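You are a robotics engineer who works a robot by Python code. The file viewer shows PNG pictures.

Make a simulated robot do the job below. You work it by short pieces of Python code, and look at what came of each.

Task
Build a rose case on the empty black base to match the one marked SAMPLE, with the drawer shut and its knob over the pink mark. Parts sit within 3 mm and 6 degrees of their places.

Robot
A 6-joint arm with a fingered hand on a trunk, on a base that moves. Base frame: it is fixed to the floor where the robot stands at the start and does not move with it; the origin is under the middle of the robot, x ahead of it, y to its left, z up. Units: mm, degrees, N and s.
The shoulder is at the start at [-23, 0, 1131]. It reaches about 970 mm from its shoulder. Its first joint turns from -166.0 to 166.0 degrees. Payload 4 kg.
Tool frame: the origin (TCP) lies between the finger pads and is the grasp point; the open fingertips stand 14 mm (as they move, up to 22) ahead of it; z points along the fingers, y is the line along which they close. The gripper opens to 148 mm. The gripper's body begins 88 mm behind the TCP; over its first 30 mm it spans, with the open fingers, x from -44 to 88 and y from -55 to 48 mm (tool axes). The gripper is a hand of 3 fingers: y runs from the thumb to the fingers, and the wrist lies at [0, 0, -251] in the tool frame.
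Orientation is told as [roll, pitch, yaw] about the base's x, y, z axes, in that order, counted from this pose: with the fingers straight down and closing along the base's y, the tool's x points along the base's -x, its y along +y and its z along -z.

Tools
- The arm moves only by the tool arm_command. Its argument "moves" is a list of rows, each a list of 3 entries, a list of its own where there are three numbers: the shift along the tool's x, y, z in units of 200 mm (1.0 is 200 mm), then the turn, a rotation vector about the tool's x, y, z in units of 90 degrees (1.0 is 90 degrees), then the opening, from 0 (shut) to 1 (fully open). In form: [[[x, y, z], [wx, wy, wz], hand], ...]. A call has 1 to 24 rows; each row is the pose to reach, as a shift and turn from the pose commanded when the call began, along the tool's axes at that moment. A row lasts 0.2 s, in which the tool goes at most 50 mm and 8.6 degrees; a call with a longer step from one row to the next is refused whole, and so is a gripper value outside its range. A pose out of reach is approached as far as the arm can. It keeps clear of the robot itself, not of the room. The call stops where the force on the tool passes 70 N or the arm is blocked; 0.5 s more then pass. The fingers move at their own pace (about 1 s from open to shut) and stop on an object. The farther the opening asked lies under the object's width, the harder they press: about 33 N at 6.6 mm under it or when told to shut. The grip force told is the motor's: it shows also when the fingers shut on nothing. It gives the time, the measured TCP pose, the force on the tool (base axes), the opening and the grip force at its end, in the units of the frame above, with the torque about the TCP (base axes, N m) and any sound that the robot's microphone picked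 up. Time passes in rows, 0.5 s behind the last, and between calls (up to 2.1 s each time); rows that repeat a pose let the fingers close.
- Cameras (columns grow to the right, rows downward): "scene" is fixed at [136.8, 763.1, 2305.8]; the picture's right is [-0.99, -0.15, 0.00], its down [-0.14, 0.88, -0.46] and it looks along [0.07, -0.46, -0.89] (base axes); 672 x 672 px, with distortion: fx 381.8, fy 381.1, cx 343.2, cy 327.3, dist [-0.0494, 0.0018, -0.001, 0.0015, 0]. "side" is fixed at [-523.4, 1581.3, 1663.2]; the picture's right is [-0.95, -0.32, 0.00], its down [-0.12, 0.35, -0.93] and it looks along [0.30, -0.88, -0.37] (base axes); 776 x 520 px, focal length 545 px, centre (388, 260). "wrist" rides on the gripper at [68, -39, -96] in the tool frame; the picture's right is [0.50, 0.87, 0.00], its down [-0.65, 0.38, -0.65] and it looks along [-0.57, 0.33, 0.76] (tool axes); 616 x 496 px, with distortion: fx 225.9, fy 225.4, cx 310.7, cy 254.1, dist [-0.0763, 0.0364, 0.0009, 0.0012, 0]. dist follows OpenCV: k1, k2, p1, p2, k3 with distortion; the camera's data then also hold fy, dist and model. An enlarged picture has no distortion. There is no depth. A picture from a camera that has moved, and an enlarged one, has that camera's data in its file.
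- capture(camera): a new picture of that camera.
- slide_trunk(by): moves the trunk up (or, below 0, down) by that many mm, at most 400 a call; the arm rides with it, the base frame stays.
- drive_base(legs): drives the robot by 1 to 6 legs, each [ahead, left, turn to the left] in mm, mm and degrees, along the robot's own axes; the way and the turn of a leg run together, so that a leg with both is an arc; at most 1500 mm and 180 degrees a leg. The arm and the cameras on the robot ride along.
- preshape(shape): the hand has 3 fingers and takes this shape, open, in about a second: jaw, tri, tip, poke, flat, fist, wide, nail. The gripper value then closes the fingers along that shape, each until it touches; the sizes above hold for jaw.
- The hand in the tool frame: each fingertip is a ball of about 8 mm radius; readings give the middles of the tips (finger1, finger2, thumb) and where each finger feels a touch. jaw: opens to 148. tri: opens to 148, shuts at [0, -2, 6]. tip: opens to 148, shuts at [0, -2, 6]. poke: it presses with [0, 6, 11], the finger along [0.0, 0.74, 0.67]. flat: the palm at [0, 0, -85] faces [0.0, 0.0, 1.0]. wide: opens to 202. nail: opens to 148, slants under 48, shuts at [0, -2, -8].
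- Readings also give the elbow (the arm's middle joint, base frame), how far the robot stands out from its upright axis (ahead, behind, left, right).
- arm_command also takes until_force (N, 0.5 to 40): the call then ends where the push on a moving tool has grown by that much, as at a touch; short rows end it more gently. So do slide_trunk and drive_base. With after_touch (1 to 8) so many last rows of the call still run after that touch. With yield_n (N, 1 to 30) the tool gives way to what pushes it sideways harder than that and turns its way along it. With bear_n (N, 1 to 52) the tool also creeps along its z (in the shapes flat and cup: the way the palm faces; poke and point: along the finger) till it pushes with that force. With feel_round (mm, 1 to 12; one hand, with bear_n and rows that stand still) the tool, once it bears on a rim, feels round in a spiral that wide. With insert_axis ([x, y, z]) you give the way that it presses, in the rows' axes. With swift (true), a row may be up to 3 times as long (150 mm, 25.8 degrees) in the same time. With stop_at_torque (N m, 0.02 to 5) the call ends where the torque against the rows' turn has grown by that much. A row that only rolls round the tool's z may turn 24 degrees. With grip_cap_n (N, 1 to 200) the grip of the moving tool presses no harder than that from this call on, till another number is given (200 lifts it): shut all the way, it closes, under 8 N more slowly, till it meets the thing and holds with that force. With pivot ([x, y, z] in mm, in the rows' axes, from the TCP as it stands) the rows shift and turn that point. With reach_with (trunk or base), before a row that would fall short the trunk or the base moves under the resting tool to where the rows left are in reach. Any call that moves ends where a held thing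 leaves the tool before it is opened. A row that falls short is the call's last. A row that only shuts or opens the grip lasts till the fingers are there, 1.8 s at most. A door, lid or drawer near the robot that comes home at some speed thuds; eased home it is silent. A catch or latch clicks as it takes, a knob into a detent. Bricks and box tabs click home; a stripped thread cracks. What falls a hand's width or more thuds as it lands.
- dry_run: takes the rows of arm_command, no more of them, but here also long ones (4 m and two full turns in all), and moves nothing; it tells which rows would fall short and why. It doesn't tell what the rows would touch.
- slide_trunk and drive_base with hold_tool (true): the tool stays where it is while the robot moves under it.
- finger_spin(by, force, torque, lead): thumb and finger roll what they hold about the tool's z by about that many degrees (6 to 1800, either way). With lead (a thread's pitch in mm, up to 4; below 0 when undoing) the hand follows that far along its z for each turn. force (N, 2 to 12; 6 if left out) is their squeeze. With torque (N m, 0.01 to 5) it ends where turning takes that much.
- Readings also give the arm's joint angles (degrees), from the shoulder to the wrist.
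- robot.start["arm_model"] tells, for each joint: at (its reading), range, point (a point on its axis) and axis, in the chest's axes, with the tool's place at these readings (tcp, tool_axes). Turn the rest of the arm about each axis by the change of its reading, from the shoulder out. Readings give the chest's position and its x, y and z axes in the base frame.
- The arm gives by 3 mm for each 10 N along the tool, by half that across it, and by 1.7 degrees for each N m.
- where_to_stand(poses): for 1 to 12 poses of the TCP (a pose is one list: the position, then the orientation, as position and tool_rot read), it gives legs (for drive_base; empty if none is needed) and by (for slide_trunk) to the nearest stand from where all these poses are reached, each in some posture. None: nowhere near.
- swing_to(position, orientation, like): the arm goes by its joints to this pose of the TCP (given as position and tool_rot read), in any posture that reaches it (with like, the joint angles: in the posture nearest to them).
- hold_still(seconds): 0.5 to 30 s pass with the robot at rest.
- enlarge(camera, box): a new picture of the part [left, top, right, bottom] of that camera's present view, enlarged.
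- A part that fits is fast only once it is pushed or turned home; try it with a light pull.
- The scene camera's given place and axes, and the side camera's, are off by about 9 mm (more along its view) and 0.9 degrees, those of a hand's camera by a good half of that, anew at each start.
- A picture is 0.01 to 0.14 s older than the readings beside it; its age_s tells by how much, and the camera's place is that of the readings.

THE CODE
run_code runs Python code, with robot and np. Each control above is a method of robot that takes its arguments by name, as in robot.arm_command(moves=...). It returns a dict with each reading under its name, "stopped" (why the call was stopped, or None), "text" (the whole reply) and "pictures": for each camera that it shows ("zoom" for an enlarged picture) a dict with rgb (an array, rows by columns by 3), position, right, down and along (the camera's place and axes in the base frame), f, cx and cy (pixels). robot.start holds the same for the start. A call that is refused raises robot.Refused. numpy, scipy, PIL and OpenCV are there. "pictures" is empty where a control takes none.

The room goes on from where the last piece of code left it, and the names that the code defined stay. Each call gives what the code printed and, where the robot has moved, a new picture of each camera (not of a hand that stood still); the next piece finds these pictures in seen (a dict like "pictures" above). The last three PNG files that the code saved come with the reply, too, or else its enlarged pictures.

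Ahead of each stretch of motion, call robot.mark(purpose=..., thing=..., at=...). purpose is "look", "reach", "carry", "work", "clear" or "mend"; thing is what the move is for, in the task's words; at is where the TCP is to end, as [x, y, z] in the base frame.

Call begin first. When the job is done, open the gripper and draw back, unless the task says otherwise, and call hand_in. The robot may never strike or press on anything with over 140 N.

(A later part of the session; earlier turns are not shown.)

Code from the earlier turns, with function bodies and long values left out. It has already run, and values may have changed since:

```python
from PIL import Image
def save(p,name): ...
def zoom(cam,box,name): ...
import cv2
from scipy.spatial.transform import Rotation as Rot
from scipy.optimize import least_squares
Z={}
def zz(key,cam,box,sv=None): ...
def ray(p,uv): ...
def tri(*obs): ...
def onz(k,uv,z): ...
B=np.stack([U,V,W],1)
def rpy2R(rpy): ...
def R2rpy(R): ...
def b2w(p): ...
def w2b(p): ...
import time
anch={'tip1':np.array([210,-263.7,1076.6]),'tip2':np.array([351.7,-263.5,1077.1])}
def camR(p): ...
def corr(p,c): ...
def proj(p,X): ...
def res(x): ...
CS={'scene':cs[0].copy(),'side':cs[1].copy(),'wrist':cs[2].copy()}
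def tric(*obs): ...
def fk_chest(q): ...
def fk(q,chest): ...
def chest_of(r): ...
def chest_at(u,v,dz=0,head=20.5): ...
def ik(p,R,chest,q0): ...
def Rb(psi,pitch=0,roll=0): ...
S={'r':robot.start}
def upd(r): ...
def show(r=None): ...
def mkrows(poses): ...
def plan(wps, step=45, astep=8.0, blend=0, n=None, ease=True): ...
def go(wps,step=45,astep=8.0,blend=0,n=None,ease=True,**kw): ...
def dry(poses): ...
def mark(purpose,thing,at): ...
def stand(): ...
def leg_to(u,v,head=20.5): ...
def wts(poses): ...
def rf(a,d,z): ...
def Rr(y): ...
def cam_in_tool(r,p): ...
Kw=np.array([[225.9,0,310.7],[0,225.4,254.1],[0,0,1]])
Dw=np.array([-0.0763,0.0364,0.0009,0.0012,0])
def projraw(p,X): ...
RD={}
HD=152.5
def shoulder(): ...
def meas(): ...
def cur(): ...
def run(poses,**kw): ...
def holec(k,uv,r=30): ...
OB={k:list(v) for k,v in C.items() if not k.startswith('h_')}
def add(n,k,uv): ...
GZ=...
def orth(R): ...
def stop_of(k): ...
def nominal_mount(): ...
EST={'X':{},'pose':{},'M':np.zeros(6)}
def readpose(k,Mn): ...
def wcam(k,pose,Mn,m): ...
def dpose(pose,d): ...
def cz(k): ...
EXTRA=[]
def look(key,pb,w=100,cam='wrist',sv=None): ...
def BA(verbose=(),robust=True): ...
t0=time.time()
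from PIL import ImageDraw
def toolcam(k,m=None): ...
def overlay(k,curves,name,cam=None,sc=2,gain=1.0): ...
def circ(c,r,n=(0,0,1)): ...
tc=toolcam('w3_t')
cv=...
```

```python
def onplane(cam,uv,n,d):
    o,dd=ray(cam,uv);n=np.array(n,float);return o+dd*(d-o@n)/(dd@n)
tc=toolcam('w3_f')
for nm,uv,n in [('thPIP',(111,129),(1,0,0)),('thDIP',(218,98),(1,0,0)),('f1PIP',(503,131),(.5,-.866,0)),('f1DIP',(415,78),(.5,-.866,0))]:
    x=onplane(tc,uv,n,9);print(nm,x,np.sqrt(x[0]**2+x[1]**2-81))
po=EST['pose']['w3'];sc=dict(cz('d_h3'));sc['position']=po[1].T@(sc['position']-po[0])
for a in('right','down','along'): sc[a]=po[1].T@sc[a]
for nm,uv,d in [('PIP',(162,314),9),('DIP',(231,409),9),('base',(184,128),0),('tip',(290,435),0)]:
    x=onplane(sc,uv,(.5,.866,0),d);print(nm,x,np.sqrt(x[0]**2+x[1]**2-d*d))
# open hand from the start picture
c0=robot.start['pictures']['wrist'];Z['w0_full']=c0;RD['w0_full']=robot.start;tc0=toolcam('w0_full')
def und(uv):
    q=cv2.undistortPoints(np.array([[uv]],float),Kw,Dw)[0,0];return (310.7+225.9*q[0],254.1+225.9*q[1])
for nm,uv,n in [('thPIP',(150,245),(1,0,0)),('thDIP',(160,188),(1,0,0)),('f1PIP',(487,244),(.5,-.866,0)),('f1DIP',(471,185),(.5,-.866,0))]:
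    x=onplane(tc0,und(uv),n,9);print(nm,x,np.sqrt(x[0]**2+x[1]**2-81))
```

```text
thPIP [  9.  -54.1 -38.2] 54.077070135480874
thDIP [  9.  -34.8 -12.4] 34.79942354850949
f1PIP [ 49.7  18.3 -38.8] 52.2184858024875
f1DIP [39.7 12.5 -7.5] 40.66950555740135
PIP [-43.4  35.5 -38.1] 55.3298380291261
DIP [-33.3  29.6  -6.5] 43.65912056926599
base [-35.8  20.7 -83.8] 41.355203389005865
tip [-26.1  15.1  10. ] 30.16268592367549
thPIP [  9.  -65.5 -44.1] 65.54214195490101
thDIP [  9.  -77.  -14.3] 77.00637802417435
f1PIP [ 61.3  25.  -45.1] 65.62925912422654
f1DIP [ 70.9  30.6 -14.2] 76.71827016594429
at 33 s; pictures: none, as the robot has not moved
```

```python
def sync(s): S['cmd']=(EST['pose'][s][0].copy(),EST['pose'][s][1].copy())
def hand(mm,**kw):
    p,R=cur();return run([(p,R,mm/148)],**kw)
sync('w3')
mark('reach','black panel',[677.3,242.7,826.5])
go([([677.3,242.7,846],Rb(-0.2),24),([677.3,242.7,826.5],Rb(-0.2),22)],step=14,blend=5)
r=hand(0,grip_cap_n=20);print(r['text'])
```

```text
t 33.8 stop None | bench [677.8 241.7 826.5] rpy [0.0, 0.1, -0.1] | F [ 0.2  0.  -0.1] T [-0.03, -0.03, 0.04] | grip 22.0 0.1 | q [78.8, 61.8, 0.0, 65.9, 9.2, 51.3, -42.3]
    {"joints allow a turn about the tool's z of": [210.0, -130.0], 'stops so far': 1}
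   meas-cmd [ 0.5 -1.   0. ] [0.0, 0.1, 0.1]
t 35.2 stop None | bench [677.8 241.7 826.8] rpy [0.0, 0.1, -0.1] | F [ 0.1 -0.   0.3] T [0.02, 0.02, 0.0] | grip 3.3 19.9 | q [78.8, 61.8, 0.0, 66.0, 9.2, 51.2, -42.3]
    {'mean force': [-0.24, -0.3, -0.05], 'touch': [[4.2, -0.4, 5.3], [-4.8, 0.2, 6.9], [-0.9, -5.7, 6.5]], "joints allow a turn about the tool's z of": [210.0, -130.0], 'stops so far': 1}
   meas-cmd [ 0.5 -1.   0.3] [0.0, 0.1, 0.1]
t: 35.2
position: [550.2, 463.8, 826.8]
tool_rot: [0.0, 0.1, 20.4]
wrist_force: [0.1, 0.0, 0.3]
mean force: [-0.24, -0.3, -0.05]
torque: [0.01, 0.03, 0.0]
grip_width: 3.3
finger_force: 19.9
shape: jaw
fingertips: [[6.2, 4.0, 5.5], [-7.3, 5.4, 5.6], [0.4, -10.9, 6.5]]
touch: [[4.2, -0.4, 5.3], [-4.8, 0.2, 6.9], [-0.9, -5.7, 6.5]]
joint angles: [78.8, 61.8, 0.0, 66.0, 9.2, 51.2, -42.3]
elbow: [446.1, 189.7, 1264.5]
joints allow a turn about the tool's z of: [210.0, -130.0]
trunk travel left (down, up): [-280.0, 37.0]
robot x, y, heading: [343.5, -140.1, 152.6]
stands out: [260.0, 274.0, 340.0, 687.0]
chest position: [390.4, -165.3, 1136.7]
chest axes: [[-0.8799, 0.458, -0.1263], [-0.4617, -0.887, 0.0], [-0.112, 0.0583, 0.992]]
stops so far: 1
at 35 s; pictures: scene, wrist, side
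```

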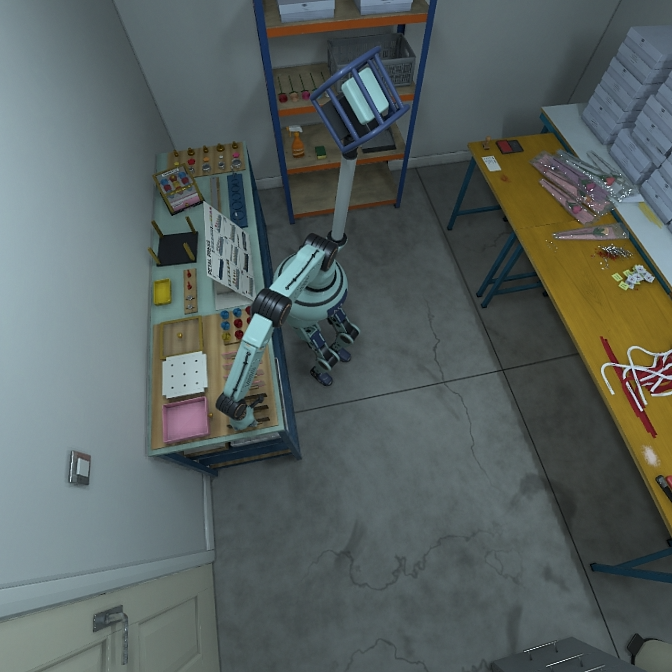

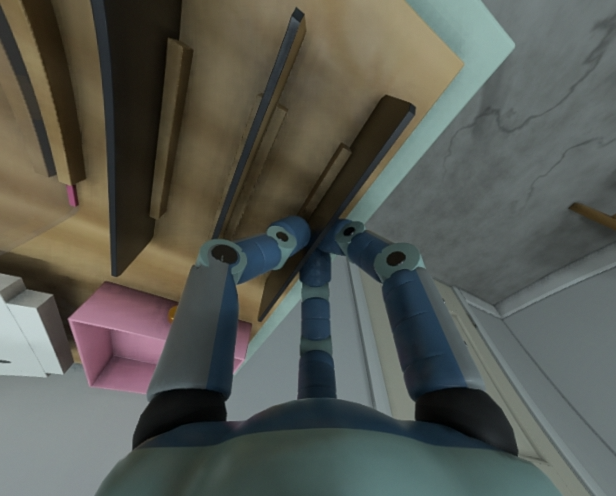

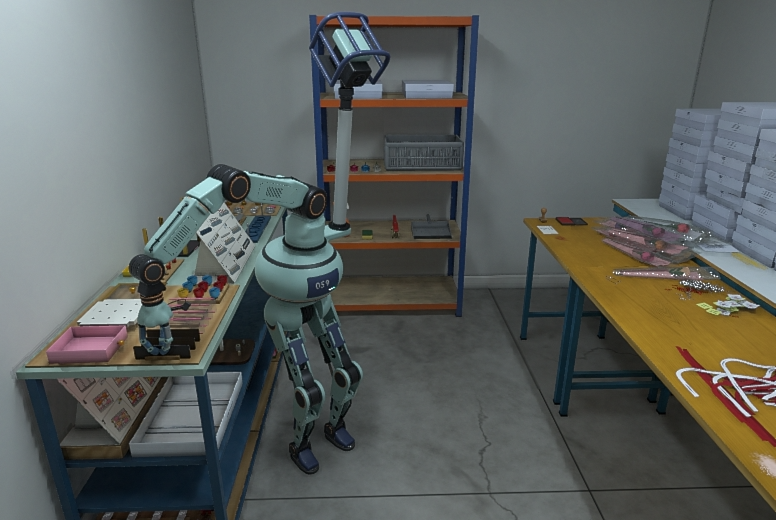

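```python
look('w4_a',[598,239,815],110);look('w4_b',[753,242,815],110);look('w4_pl',[913,38,821],110);look('w4_dr',[837,105,815],110)
mark('carry','black panel',[958,-634,960])
go([([677.3,242.7,850],None,0)],step=12)
go([([677.3,242.7,900],None),([790,60,990],Rb(-2)),([900,-190,1000],Rb(-4))],blend=70)
def drive(u,v,head=None,**kw):
    r=upd(robot.drive_base(legs=[leg_to(u,v,HD if head is None else head)],**kw));S['cmd']=None;show();print('   stand',stand(),'shoulder',shoulder());return r
r=drive(271,-640)
look('w5_fl',[874,-630,895],103,sv='z1.png');look('w5_bl',[1042,-643,895],103,sv='z2.png');look('w5_br',[1030,-815,895],103,sv='z3.png')
```

```text
t 36.4 stop None | bench [677.7 242.9 849.5] rpy [0.0, 0.0, -0.1] | F [ 0.7  0.1 -0.2] T [0.0, 0.0, 0.01] | grip 4.0 19.6 | q [79.0, 59.5, 0.0, 66.5, 9.0, 52.9, -42.3]
    {'touch': [None, None, [0.0, -4.7, 4.7]], "joints allow a turn about the tool's z of": [210.0, -130.0], 'stops so far': 1}
   meas-cmd [ 0.4  0.2 -0.5] [0.0, 0.0, 0.1]
t 39.6 stop None | bench [ 900.  -190.9  999.6] rpy [-0.1, -0.2, -3.8] | F [ 0.7  0.7 -0.9] T [-0.02, 0.01, 0.02] | grip 4.0 19.6 | q [125.5, 48.9, 0.0, 71.8, 6.4, 63.6, -82.9]
    {'touch': [None, None, [-0.1, -3.5, 5.3]], "joints allow a turn about the tool's z of": [250.0, -90.0], 'stops so far': 1}
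   meas-cmd [ 0.  -0.9 -0.4] [-0.11, -0.19, 0.2]
t 42.6 stop None | bench [ 894.9 -578.   999.5] rpy [-0.2, -0.1, -3.5] | F [ 0.2 -0.5 -0.5] T [0.01, 0.02, 0.02] | grip 4.0 20.1 | q [125.4, 48.9, 0.0, 71.8, 6.3, 63.5, -82.7]
    {'touch': [None, None, [-0.3, -4.4, 4.9]], 'stops so far': 1}
   stand (array([ 268.4, -642.1]), 152.8) shoulder [ 283.3 -659.6 1131.6]
at 43 s; pictures: scene, wrist, side, z1.png, z2.png, z3.png
```

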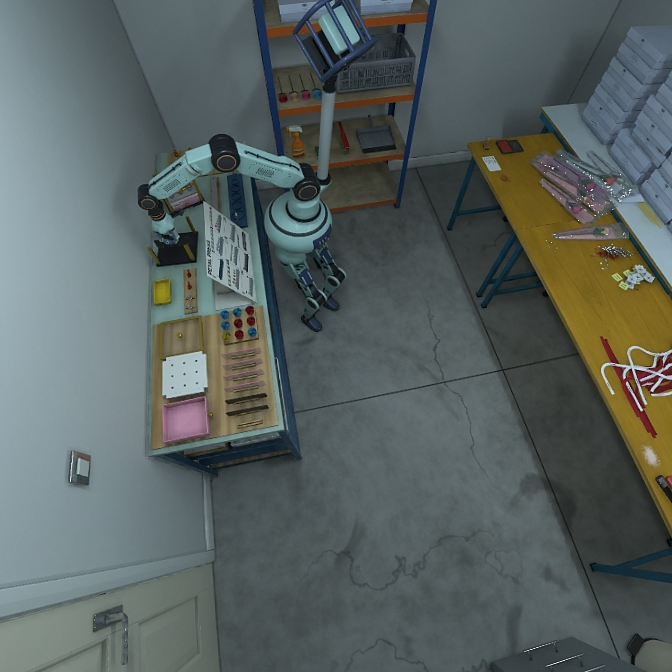

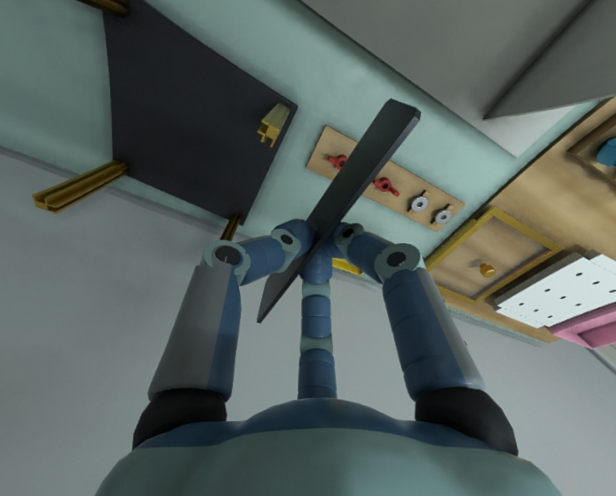

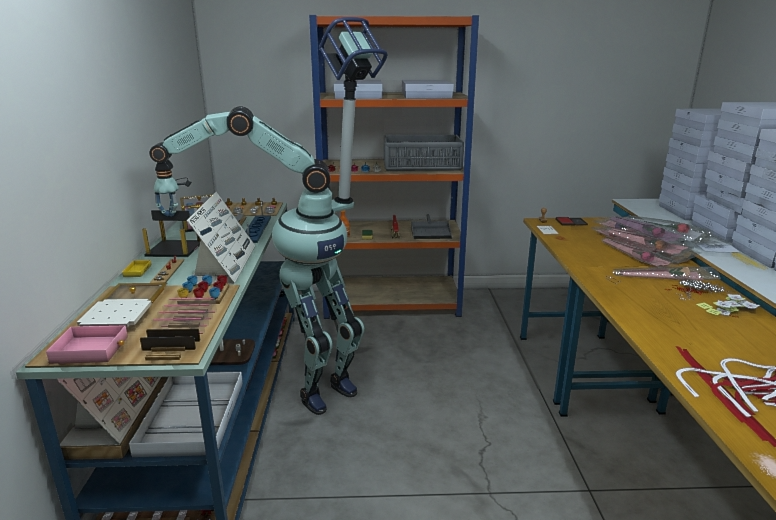

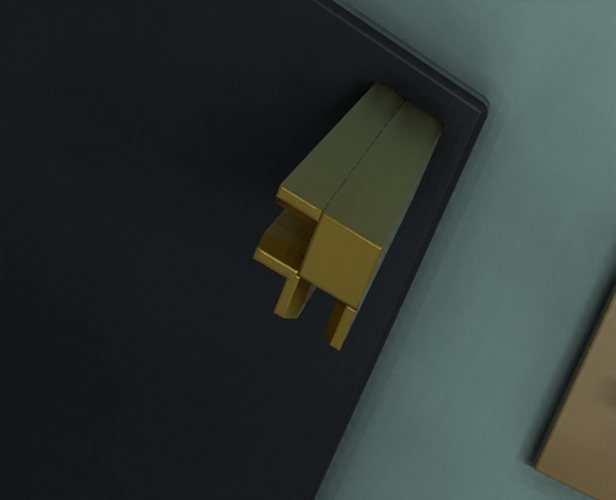

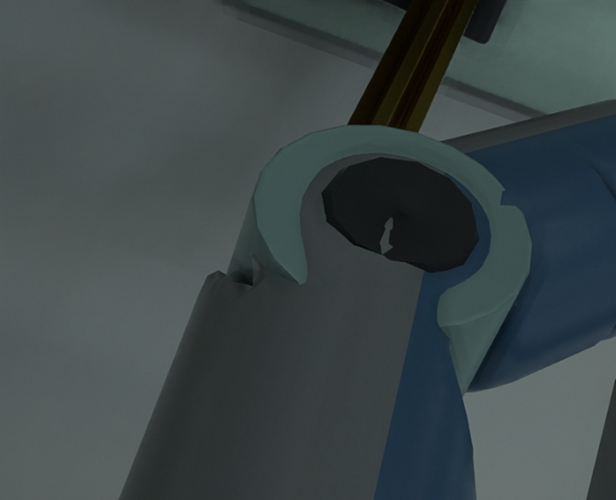

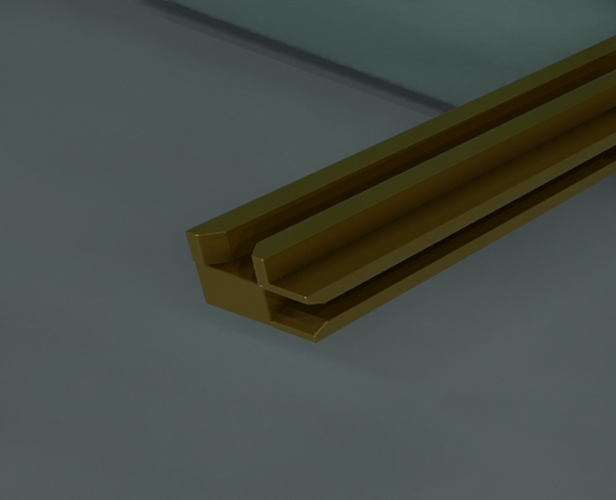

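```python
def lookt(key,pt,w=103,sv=None):
    p,R=meas();return look(key,w2b(p+R@np.array(pt,float)),w,sv=sv)
def gam(k,name,g=1.8,sc=1):
    a=np.asarray(Z[k]['rgb']).astype(float);im=Image.fromarray((255*(a/255)**(1/g)).astype(np.uint8))
    if sc!=1: im=im.resize((a.shape[1]*sc,a.shape[0]*sc),Image.BICUBIC)
    im.save(name)
lookt('w5_pa',[80,-3,15]);lookt('w5_pb',[-80,-3,15]);look('w5_pl',[918,-12,820],103)
look('w5_fr',[862,-801,800],103);look('w5_brf',[1030,-815,790],103)
def sheet(keys,name,g=1.6,cols=2):
    ims=[(255*(np.asarray(Z[k]['rgb']).astype(float)/255)**(1/g)).astype(np.uint8) for k in keys]
    H=max(i.shape[0] for i in ims);Wd=max(i.shape[1] for i in ims);rows=(len(ims)+cols-1)//cols
    o=np.zeros((rows*H,cols*Wd,3),np.uint8)
    for n,i in enumerate(ims): o[n//cols*H:n//cols*H+i.shape[0],n%cols*Wd:n%cols*Wd+i.shape[1]]=i
    Image.fromarray(o).save(name);print(name,keys,'tile',Wd,H)
sheet(['w5_pa','w5_pb','w4_a','w4_b'],'z1.png',1.8)
sheet(['w5_pl','w4_pl','w5_fr','w5_brf'],'z2.png',1.5)
gam('w5_fl','z3.png',1.5,2)
```

```text
z1.png ['w5_pa', 'w5_pb', 'w4_a', 'w4_b'] tile 616 500
z2.png ['w5_pl', 'w4_pl', 'w5_fr', 'w5_brf'] tile 616 500
at 43 s; pictures: z1.png, z2.png, z3.png
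```

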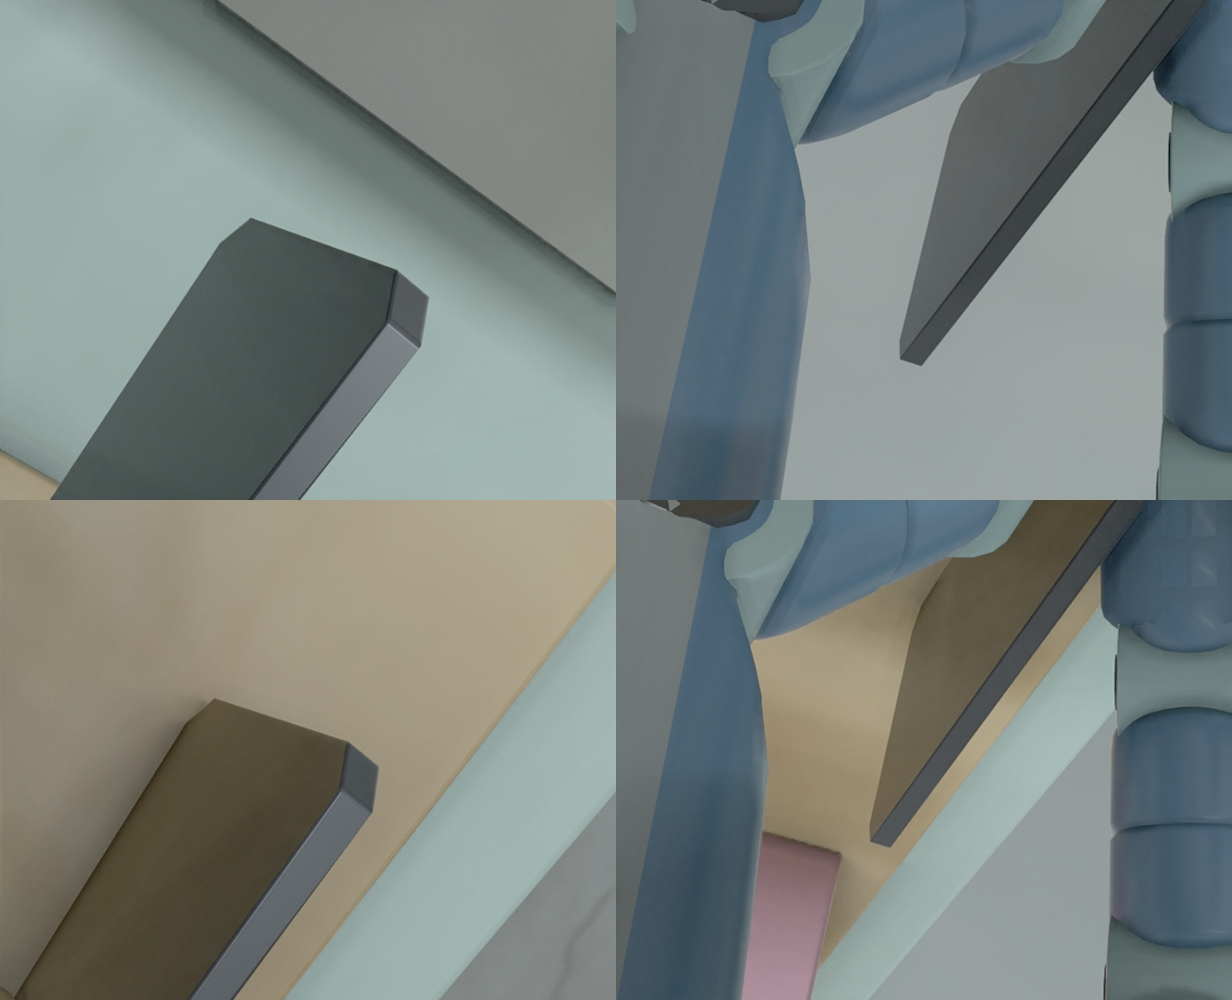

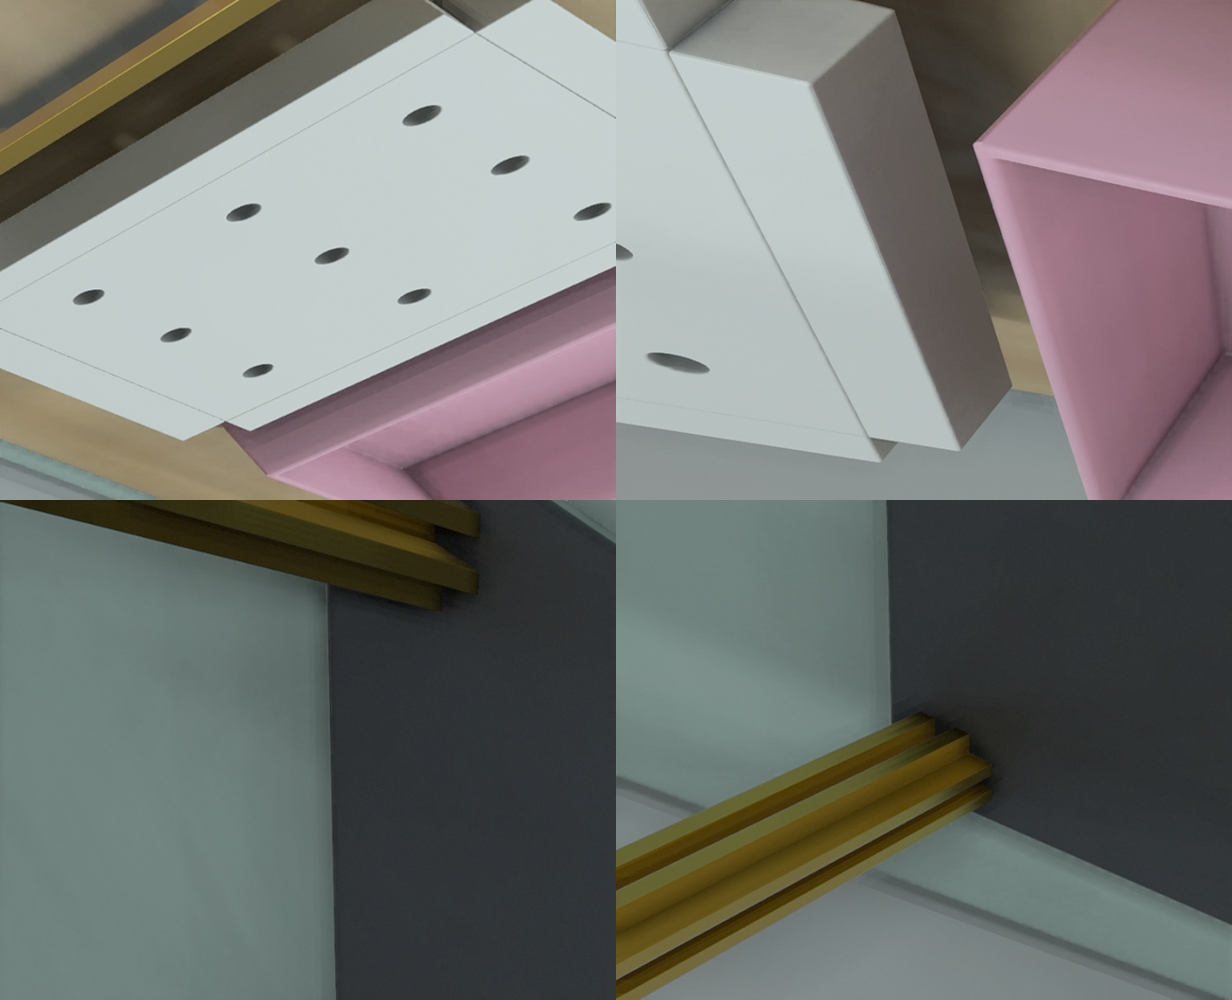

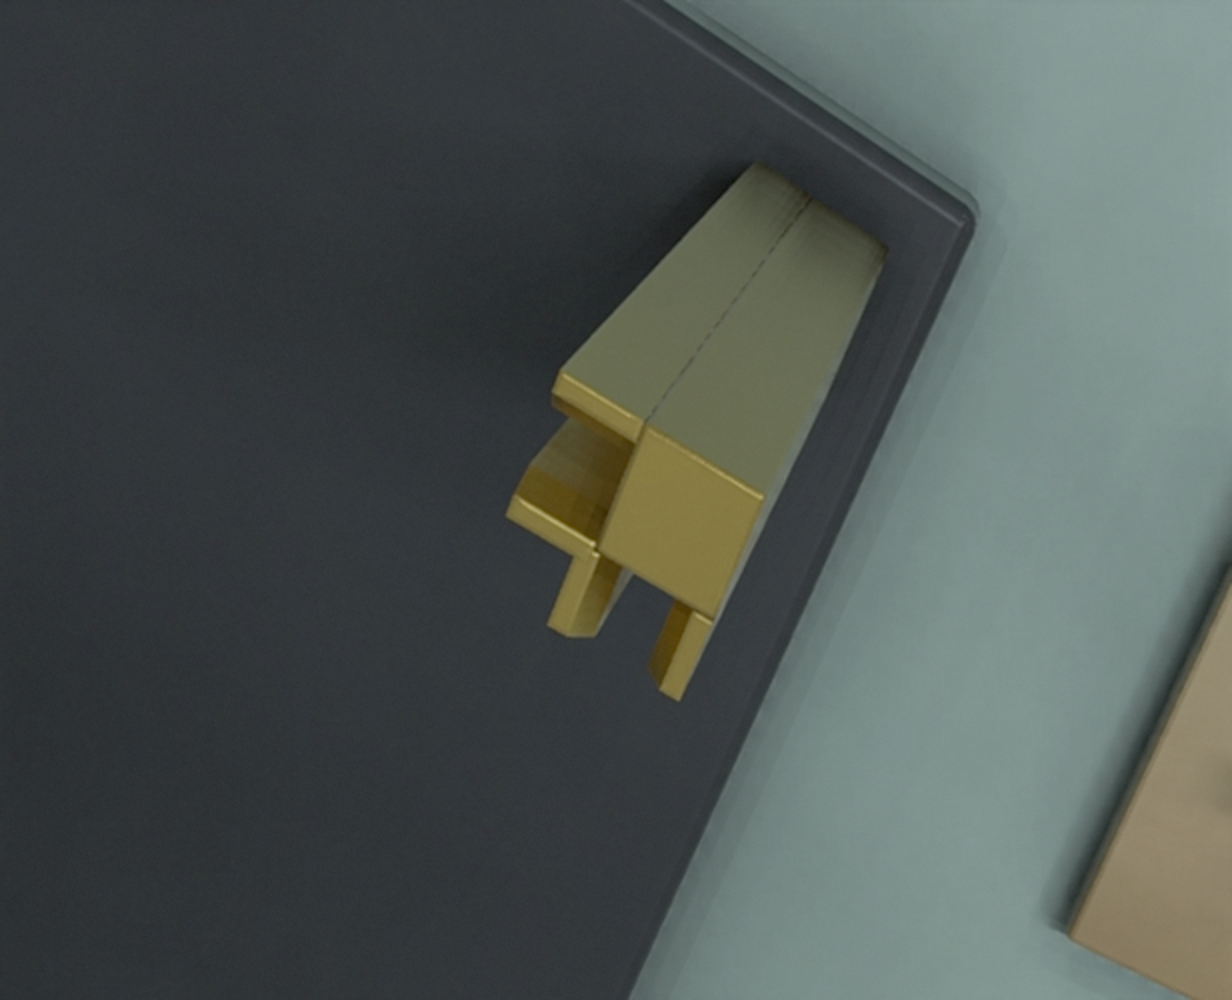

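```python
PM={};PR={};MO=[]
def par(n,v,sd=50): PM[n]=float(v);PR[n]=(float(v),sd)
def rz(a): a=np.radians(a);return np.array([[np.cos(a),-np.sin(a),0],[np.sin(a),np.cos(a),0],[0,0,1]])
for n,v in dict(cu=952,cv=-722,cyaw=-4,zt=903,zb=788,ao=92,ac=82,af=76,pu=918,pv=-12,pyaw=0,pz=820,pt=12,phc=75,pho=91,pp=50,bL=81.5,bH=45,bT=4,bc=3,b3u=677,b3v=239.4,b3z=830,b3yaw=0,b3roll=0).items(): par(n,v)
def casept(q,X,Y,z): return B@(rz(q['cyaw'])@[X,Y,0]+[q['cu'],q['cv'],z])
def cpt(sx,ax,sy,ay,z): return lambda q: casept(q,sx*q[ax],sy*q[ay],q[z])
def platept(q,X,Y,dz=0): return B@(rz(q['pyaw'])@[X,Y,0]+[q['pu'],q['pv'],q['pz']+dz])
def mo(k,uv,fn,tag=''): MO.append((k,np.array(uv,float),fn,tag))
for ax,ay,z,uv in [('ao','ao','zt',(382,248.5)),('ao','ac','zt',(323.5,210.5)),('ao','af','zt',(281.5,185)),('ac','ac','zt',(299,276.5)),('ac','af','zt',(253,257.5)),('af','ac','zt',(274,313)),('af','ao','zt',(339.5,350.5)),('ac','ao','zt',(357,310)),('ao','ao','zb',(444,124)),('ao','af','zb',(378.5,81))]: mo('w5_fl',uv,cpt(-1,ax,1,ay,z),'FL')
for ax,ay,z,uv in [('af','ao','zt',(186,232)),('ac','ac','zt',(262,286)),('ao','af','zt',(315,342)),('ao','ao','zt',(207,303))]: mo('w5_br',uv,cpt(1,ax,-1,ay,z),'BR')
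mo('w5_brf',(305,212),cpt(1,'af',-1,'ao','zb'),'BRf')
mo('w5_fr',(440,111),cpt(-1,'af',-1,'ao','zb'),'FRf');mo('w5_fr',(478,95),cpt(-1,'af',-1,'ac','zb'),'FRf')
for uv,ij in zip([(421,115),(243,212),(88,296),(510,165),(332,255),(176,335),(592,211),(414,296),(258,370)],['00','10','20','01','11','21','02','12','22']): add('H'+ij,'w5_pl',holec('w5_pl',uv,23))
add('H22','w4_pl',holec('w4_pl',(62,363),40));add('dr_fr','w4_pl',(358,144))
for i in range(3):
    for j in range(3):
        for k,uv in OB.pop('H%d%d'%(i,j)): mo(k,uv,lambda q,i=i,j=j:platept(q,(i-1)*q['pp'],(j-1)*q['pp']),'H')
def ppt(sx,ax,sy,ay,b=0): return lambda q: platept(q,sx*q[ax],sy*q[ay],-b*q['pt'])
for k,uv,a in [('w4_pl',(54,50),(-1,'phc',1,'phc')),('w4_pl',(194,83),(-1,'phc',1,'pho')),('w4_pl',(277,9),(-1,'phc',1,'pho',1)),('w4_pl',(344,450),(1,'phc',1,'pho')),('w4_pl',(395,385),(1,'phc',1,'pho',1)),('w4_pl',(264,462),(1,'pho',1,'phc')),
 ('w3_pl',(222,132),(-1,'phc',1,'phc')),('w3_pl',(344,167),(-1,'phc',1,'pho')),('w3_pl',(410,109),(-1,'phc',1,'pho',1)),('w3_pl',(200,70),(-1,'pho',1,'phc')),('w3_pl',(279,12),(-1,'pho',1,'phc',1)),
 ('w5_pl',(475,33),(-1,'phc',-1,'phc')),('w5_pl',(184,441),(1,'pho',1,'phc')),('w5_pl',(250,432),(1,'phc',1,'pho'))]: mo(k,uv,ppt(*a),'PL')
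def panel_local(q,e,c,s,pre='b'):
    # e: +1 near end (tool +x); c: 0 top end,1 upper side,2 lower side,3 bottom end; s: -1 thumb side
    L,H,T,ch=q[pre+'L'],q[pre+'H'],q[pre+'T'],q[pre+'c']
    return np.array([e*(L-ch if c in(0,3) else L),s*T/2,[0,ch,H-ch,H][c]])
def b3(e,c,s): return lambda q: b2w([q['b3u'],q['b3v'],q['b3z']])+Rb(q['b3yaw'],0,q['b3roll'])@panel_local(q,e,c,s)
PA=[(1,0,-1),(1,0,1),(1,1,-1),(1,1,1),(1,2,-1),(1,3,-1)];PB=[(-1,0,-1),(-1,0,1),(-1,1,-1),(-1,2,-1),(-1,3,-1)]
for uv,a in zip([(277,322),(302,341),(285,285),(310,305),(208,253),(186,274)],PA): mo('w3_a',uv,b3(*a),'B3')
for uv,a in zip([(272,332),(290,338),(272,319)],PB): mo('w3_b',uv,b3(*a),'B3')
for n in('b3n','b3f'):
    for k,uv in OB.pop(n):
        if k[:2]!='w3': mo(k,uv,b3(1 if n=='b3n' else -1,0,0),'B3')
GZ=[g for g in GZ if g[0] not in('b3n','H00','post_nl')]
for n,(sx,sy) in {'post_nl':(1,1),'post_nr':(-1,1),'post_fl':(1,-1)}.items(): OB.pop(n)
for k,uv,a in [('s_base',(53,411),(1,'ao',1,'ao','zt')),('s_base',(451,369),(-1,'ao',1,'ao','zt')),('s_base',(89,116),(1,'ao',-1,'ao','zt')),('s_base',(476,76),(-1,'ao',-1,'ao','zt'))]: pass
def BA(verbose=(),its=5):
    Mn=EST['Mn']
    names=[n for n in OB if len(OB[n])>=2];keys=sorted({k for n in names for k,uv in OB[n]}|{m[0] for m in MO});pn=list(PM)
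    stops={stop_of(k):k for k in keys if k[0]=='w'};sl=sorted(stops,key=lambda s:int(s[1:]));rp={s:readpose(k,Mn) for s,k in stops.items()}
    ob=[(k,np.array(uv,float),names.index(n),n) for n in names for k,uv in OB[n]]+MO
    UV=np.array([o[1] for o in ob]);ki=np.array([keys.index(o[0]) for o in ob]);nl=len(ob)-len(MO);li=np.array([o[2] for o in ob[:nl]])
    n0=18+6*len(sl);n1=n0+len(pn);wt=np.ones(UV.shape);sg=np.array([2.5 if 'hand' in o[0] else 1.0 if o[3]=='H' else 1.3 for o in ob])[:,None]
    pm=np.array([PR[n][0] for n in pn]);ps=np.array([PR[n][1] for n in pn]);cache={}
    def errs(x):
        kc=x[:n0].tobytes()
        if cache.get('kc')!=kc:
            D=x[18:n0].reshape(-1,6);po={s:dpose(rp[s],D[i]) for i,s in enumerate(sl)}
            cams=[(wcam(k,po[stop_of(k)],Mn,x[12:18]) if k[0]=='w' else corr(Z[k],x[:6] if k[0]=='s' else x[6:12])) for k in keys]
            cache.update(kc=kc,po=po,P=np.array([c['position'] for c in cams])[ki],R=np.array([camR(c) for c in cams])[ki],F=np.array([[c['f'],c['cx'],c['cy']] for c in cams])[ki])
        kq=x[n0:n1].tobytes()
        if cache.get('kq')!=kq:
            q=dict(zip(pn,x[n0:n1]));cache.update(kq=kq,Xm=np.array([m[2](q) for m in MO]))
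        XX=x[n1:].reshape(-1,3);d=np.einsum('ni,nij->nj',np.vstack([XX[li],cache['Xm']])-cache['P'],cache['R']);F=cache['F']
        return F[:,1:]+F[:,:1]*d[:,:2]/d[:,2:]-UV
    def f(x):
        r=[(wt*errs(x)/sg).ravel()];X=dict(zip(names,x[n1:].reshape(-1,3)));D=x[18:n0].reshape(-1,6)
        for n,a in anch.items(): r.append((X[n]-a)/1.5)
        r+=[x[0:3]/[6,6,10],x[3:6]/.55,x[6:9]/[6,6,10],x[9:12]/.55,x[12:15]/3.3,x[15:18]/.33,(D/[.6,.6,.6,.08,.08,.08]).ravel(),(x[n0:n1]-pm)/ps]
        for g in GZ:
            zs=np.array([X[n][2] for n in g if n in X]);r.append((zs-zs.mean())/0.2)
        for e in EXTRA: r.append(np.atleast_1d(e(x[12:18],dict(zip(pn,x[n0:n1])))))
        return np.concatenate(r)
    x=np.concatenate([CS['scene'],CS['side'],EST['M'],np.zeros(6*len(sl)),[PM[n] for n in pn]]+[EST['X'][n] if n in EST['X'] else tric(*OB[n])[0] for n in names])
    for it in range(its):
        r0=f(x);J=np.stack([(f(x+1e-3*e)-r0)/1e-3 for e in np.eye(len(x))],1)
        x=x-np.linalg.solve(J.T@J+1e-6*np.eye(len(x)),J.T@r0)
        if it>=1: wt[:]=1/np.sqrt(1+(errs(x)/2.5)**2)
    E=errs(x);po=cache['po'];D=x[18:n0].reshape(-1,6)
    CS['scene'],CS['side'],EST['M']=x[:6].copy(),x[6:12].copy(),x[12:18].copy();EST['pose']=dict(po);EST['X']=dict(zip(names,x[n1:].reshape(-1,3)));PM.update(zip(pn,x[n0:n1]))
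    sd=np.sqrt(np.diag(np.linalg.inv(J.T@J)))
    print('cost',round((f(x)**2).sum()/2,1),'n',len(ob),'M',np.round(x[12:18],2).tolist(),'sd',np.round(sd[12:18],2).tolist())
    for i,st_ in enumerate(sl):
        if 'all' in verbose or i>=len(sl)-2: print(st_,w2b(po[st_][0]),np.round(R2rpy(B.T@po[st_][1]),2).tolist(),'d',np.round(D[i],2).tolist())
    print(', '.join('%s %.2f(%.2f)'%(n,x[n0+i],sd[n0+i]) for i,n in enumerate(pn)))
    for o,e in zip(ob,E):
        if np.abs(e).max()>3.5 or o[0] in verbose or o[3] in verbose: print('  ',o[0],o[3],o[1],e)
# the fingertip (finger2) lies on the hand's mirror plane
t0=time.time();BA(['all']);print(time.time()-t0)
def fitpanel(obs,pre='b',x0=(0,-2.9,-3.5,0,0,0)):
    cams={k:toolcam(k) for k,_,_ in obs}
    def f(x):
        R=Rot.from_rotvec(np.radians(x[3:])).as_matrix()
        return np.concatenate([proj(cams[k],x[:3]+R@panel_local(PM,*a,pre))[0]-uv for k,uv,a in obs])
    s=least_squares(f,np.array(x0,float));print('panel in tool',np.round(s.x,2).tolist(),'rms',round(float(np.sqrt((s.fun**2).mean())),2));return s.x
def pobs(ka,A,kb,Bq): return [(ka,uv,a) for uv,a in zip(A,PA) if uv]+[(kb,uv,a) for uv,a in zip(Bq,PB) if uv]
h4=fitpanel(pobs('w4_a',[(341,290),(372,313),(348,242),(378,267),(215,198),(186,223)],'w4_b',[(254,341),(274,347),(255,325),(295,136),(306,104)]))
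h5=fitpanel(pobs('w5_pa',[(389,321),(420,347),(397,270),(429,297),(251,218),(220,243)],'w5_pb',[(284,358),(305,366),(285,342),(333,137),(345,105)]))
```

```text
cost 78.5 n 163 M [5.23, -2.96, -2.85, 0.35, -0.31, 0.53] sd [1.31, 1.9, 1.8, 0.06, 0.06, 0.06]
w0 [ 156.8 -384.2 1083.4] [-0.03, -0.02, -20.51] d [0.23, -0.02, 0.35, 0.04, -0.07, -0.05]
w1 [ 603.   179.1 1010.7] [0.01, -0.06, -4.71] d [0.08, 0.43, 0.38, 0.05, -0.02, -0.0]
w3 [673.3 246.  858. ] [-0.01, 0.11, -0.04] d [-0.3, -0.45, -0.4, -0.03, -0.01, 0.06]
w4 [677.3 241.7 827.6] [0.0, 0.07, -0.11] d [-0.4, -0.03, 0.05, 0.02, -0.03, -0.03]
w5 [ 894.4 -578.2  999.1] [-0.3, 0.03, -3.57] d [0.29, -0.2, -0.29, -0.11, 0.13, -0.02]
cu 947.32(14.93), cv -716.81(12.01), cyaw -4.17(0.07), zt 905.57(22.50), zb 781.89(36.85), ao 89.96(10.47), ac 81.20(9.45), af 75.37(8.77), pu 914.00(1.50), pv -10.49(2.05), pyaw -0.30(0.06), pz 821.38(1.84), pt 13.40(0.12), phc 75.11(0.15), pho 90.88(0.16), pp 49.96(0.07), bL 80.81(0.29), bH 38.86(2.73), bT 2.84(0.12), bc 2.63(0.09), b3u 674.56(1.41), b3v 240.03(1.92), b3z 831.62(1.92), b3yaw -0.13(0.09), b3roll -1.27(0.98)
   w0_a board_fr [62. 65.] [-0.6  3.8]
   s_hand tip1 [524. 605.] [-0.8 -4.2]
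   s_hand tip2 [132. 560.] [ 3.2 -3.5]
   w5_fl FL [253.  257.5] [ 4.1 -5.6]
   w5_fl FL [274. 313.] [7.2 3. ]
   w5_fl FL [444. 124.] [ 3.  -3.8]
   w5_fl FL [378.5  81. ] [ 5.1 -3. ]
   w5_brf BRf [305. 212.] [ 29.  -11.3]
   w5_fr FRf [440. 111.] [-23.6 -28.4]
   w5_fr FRf [478.  95.] [-1.  26.5]
   w3_b B3 [272. 319.] [-2.3  9.1]
0.8239195346832275
panel in tool [1.7, -2.13, -2.83, 0.85, 0.35, -0.29] rms 5.91
panel in tool [1.38, -1.23, -4.33, 0.03, 0.59, 0.6] rms 6.35
at 43 s; pictures: none, as the robot has not moved
```

```python
sync('w5')
go([([957,-633.5,985],Rb(-4.2)),([957,-633.5,970],Rb(-4.2))],step=35,blend=12)
look('w6_fl',[874,-630,895],103);look('w6_bl',[1042,-643,895],103);look('w6_br',[1030,-815,895],103);look('w6_brf',[1030,-815,790],103);look('w6_pl',[918,-12,820],103)
lookt('w6_pa',[80,-3,15]);lookt('w6_pb',[-80,-3,15])
gam('w6_fl','z1.png',1.5,2);gam('w6_bl','z2.png',1.8,2);sheet(['w6_br','w6_brf','w6_pl','w6_pb'],'z3.png',1.8)
```

```text
t 43.8 stop None | bench [ 957.5 -633.8  969.8] rpy [-0.2, 0.0, -3.9] | F [-0.3 -0.3  0.2] T [-0.03, 0.0, -0.03] | grip 4.0 19.8 | q [130.3, 62.5, 0.0, 51.5, 5.6, 70.8, -86.2]
    {'touch': [None, None, [-0.1, -3.6, 4.6]], "joints allow a turn about the tool's z of": [250.0, -80.0], 'stops so far': 1}
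   meas-cmd [ 0.5 -0.3 -0.2] [-0.2, 0.01, 0.3]
z3.png ['w6_br', 'w6_brf', 'w6_pl', 'w6_pb'] tile 616 500
at 44 s; pictures: scene, wrist, side, z1.png, z2.png, z3.png
```

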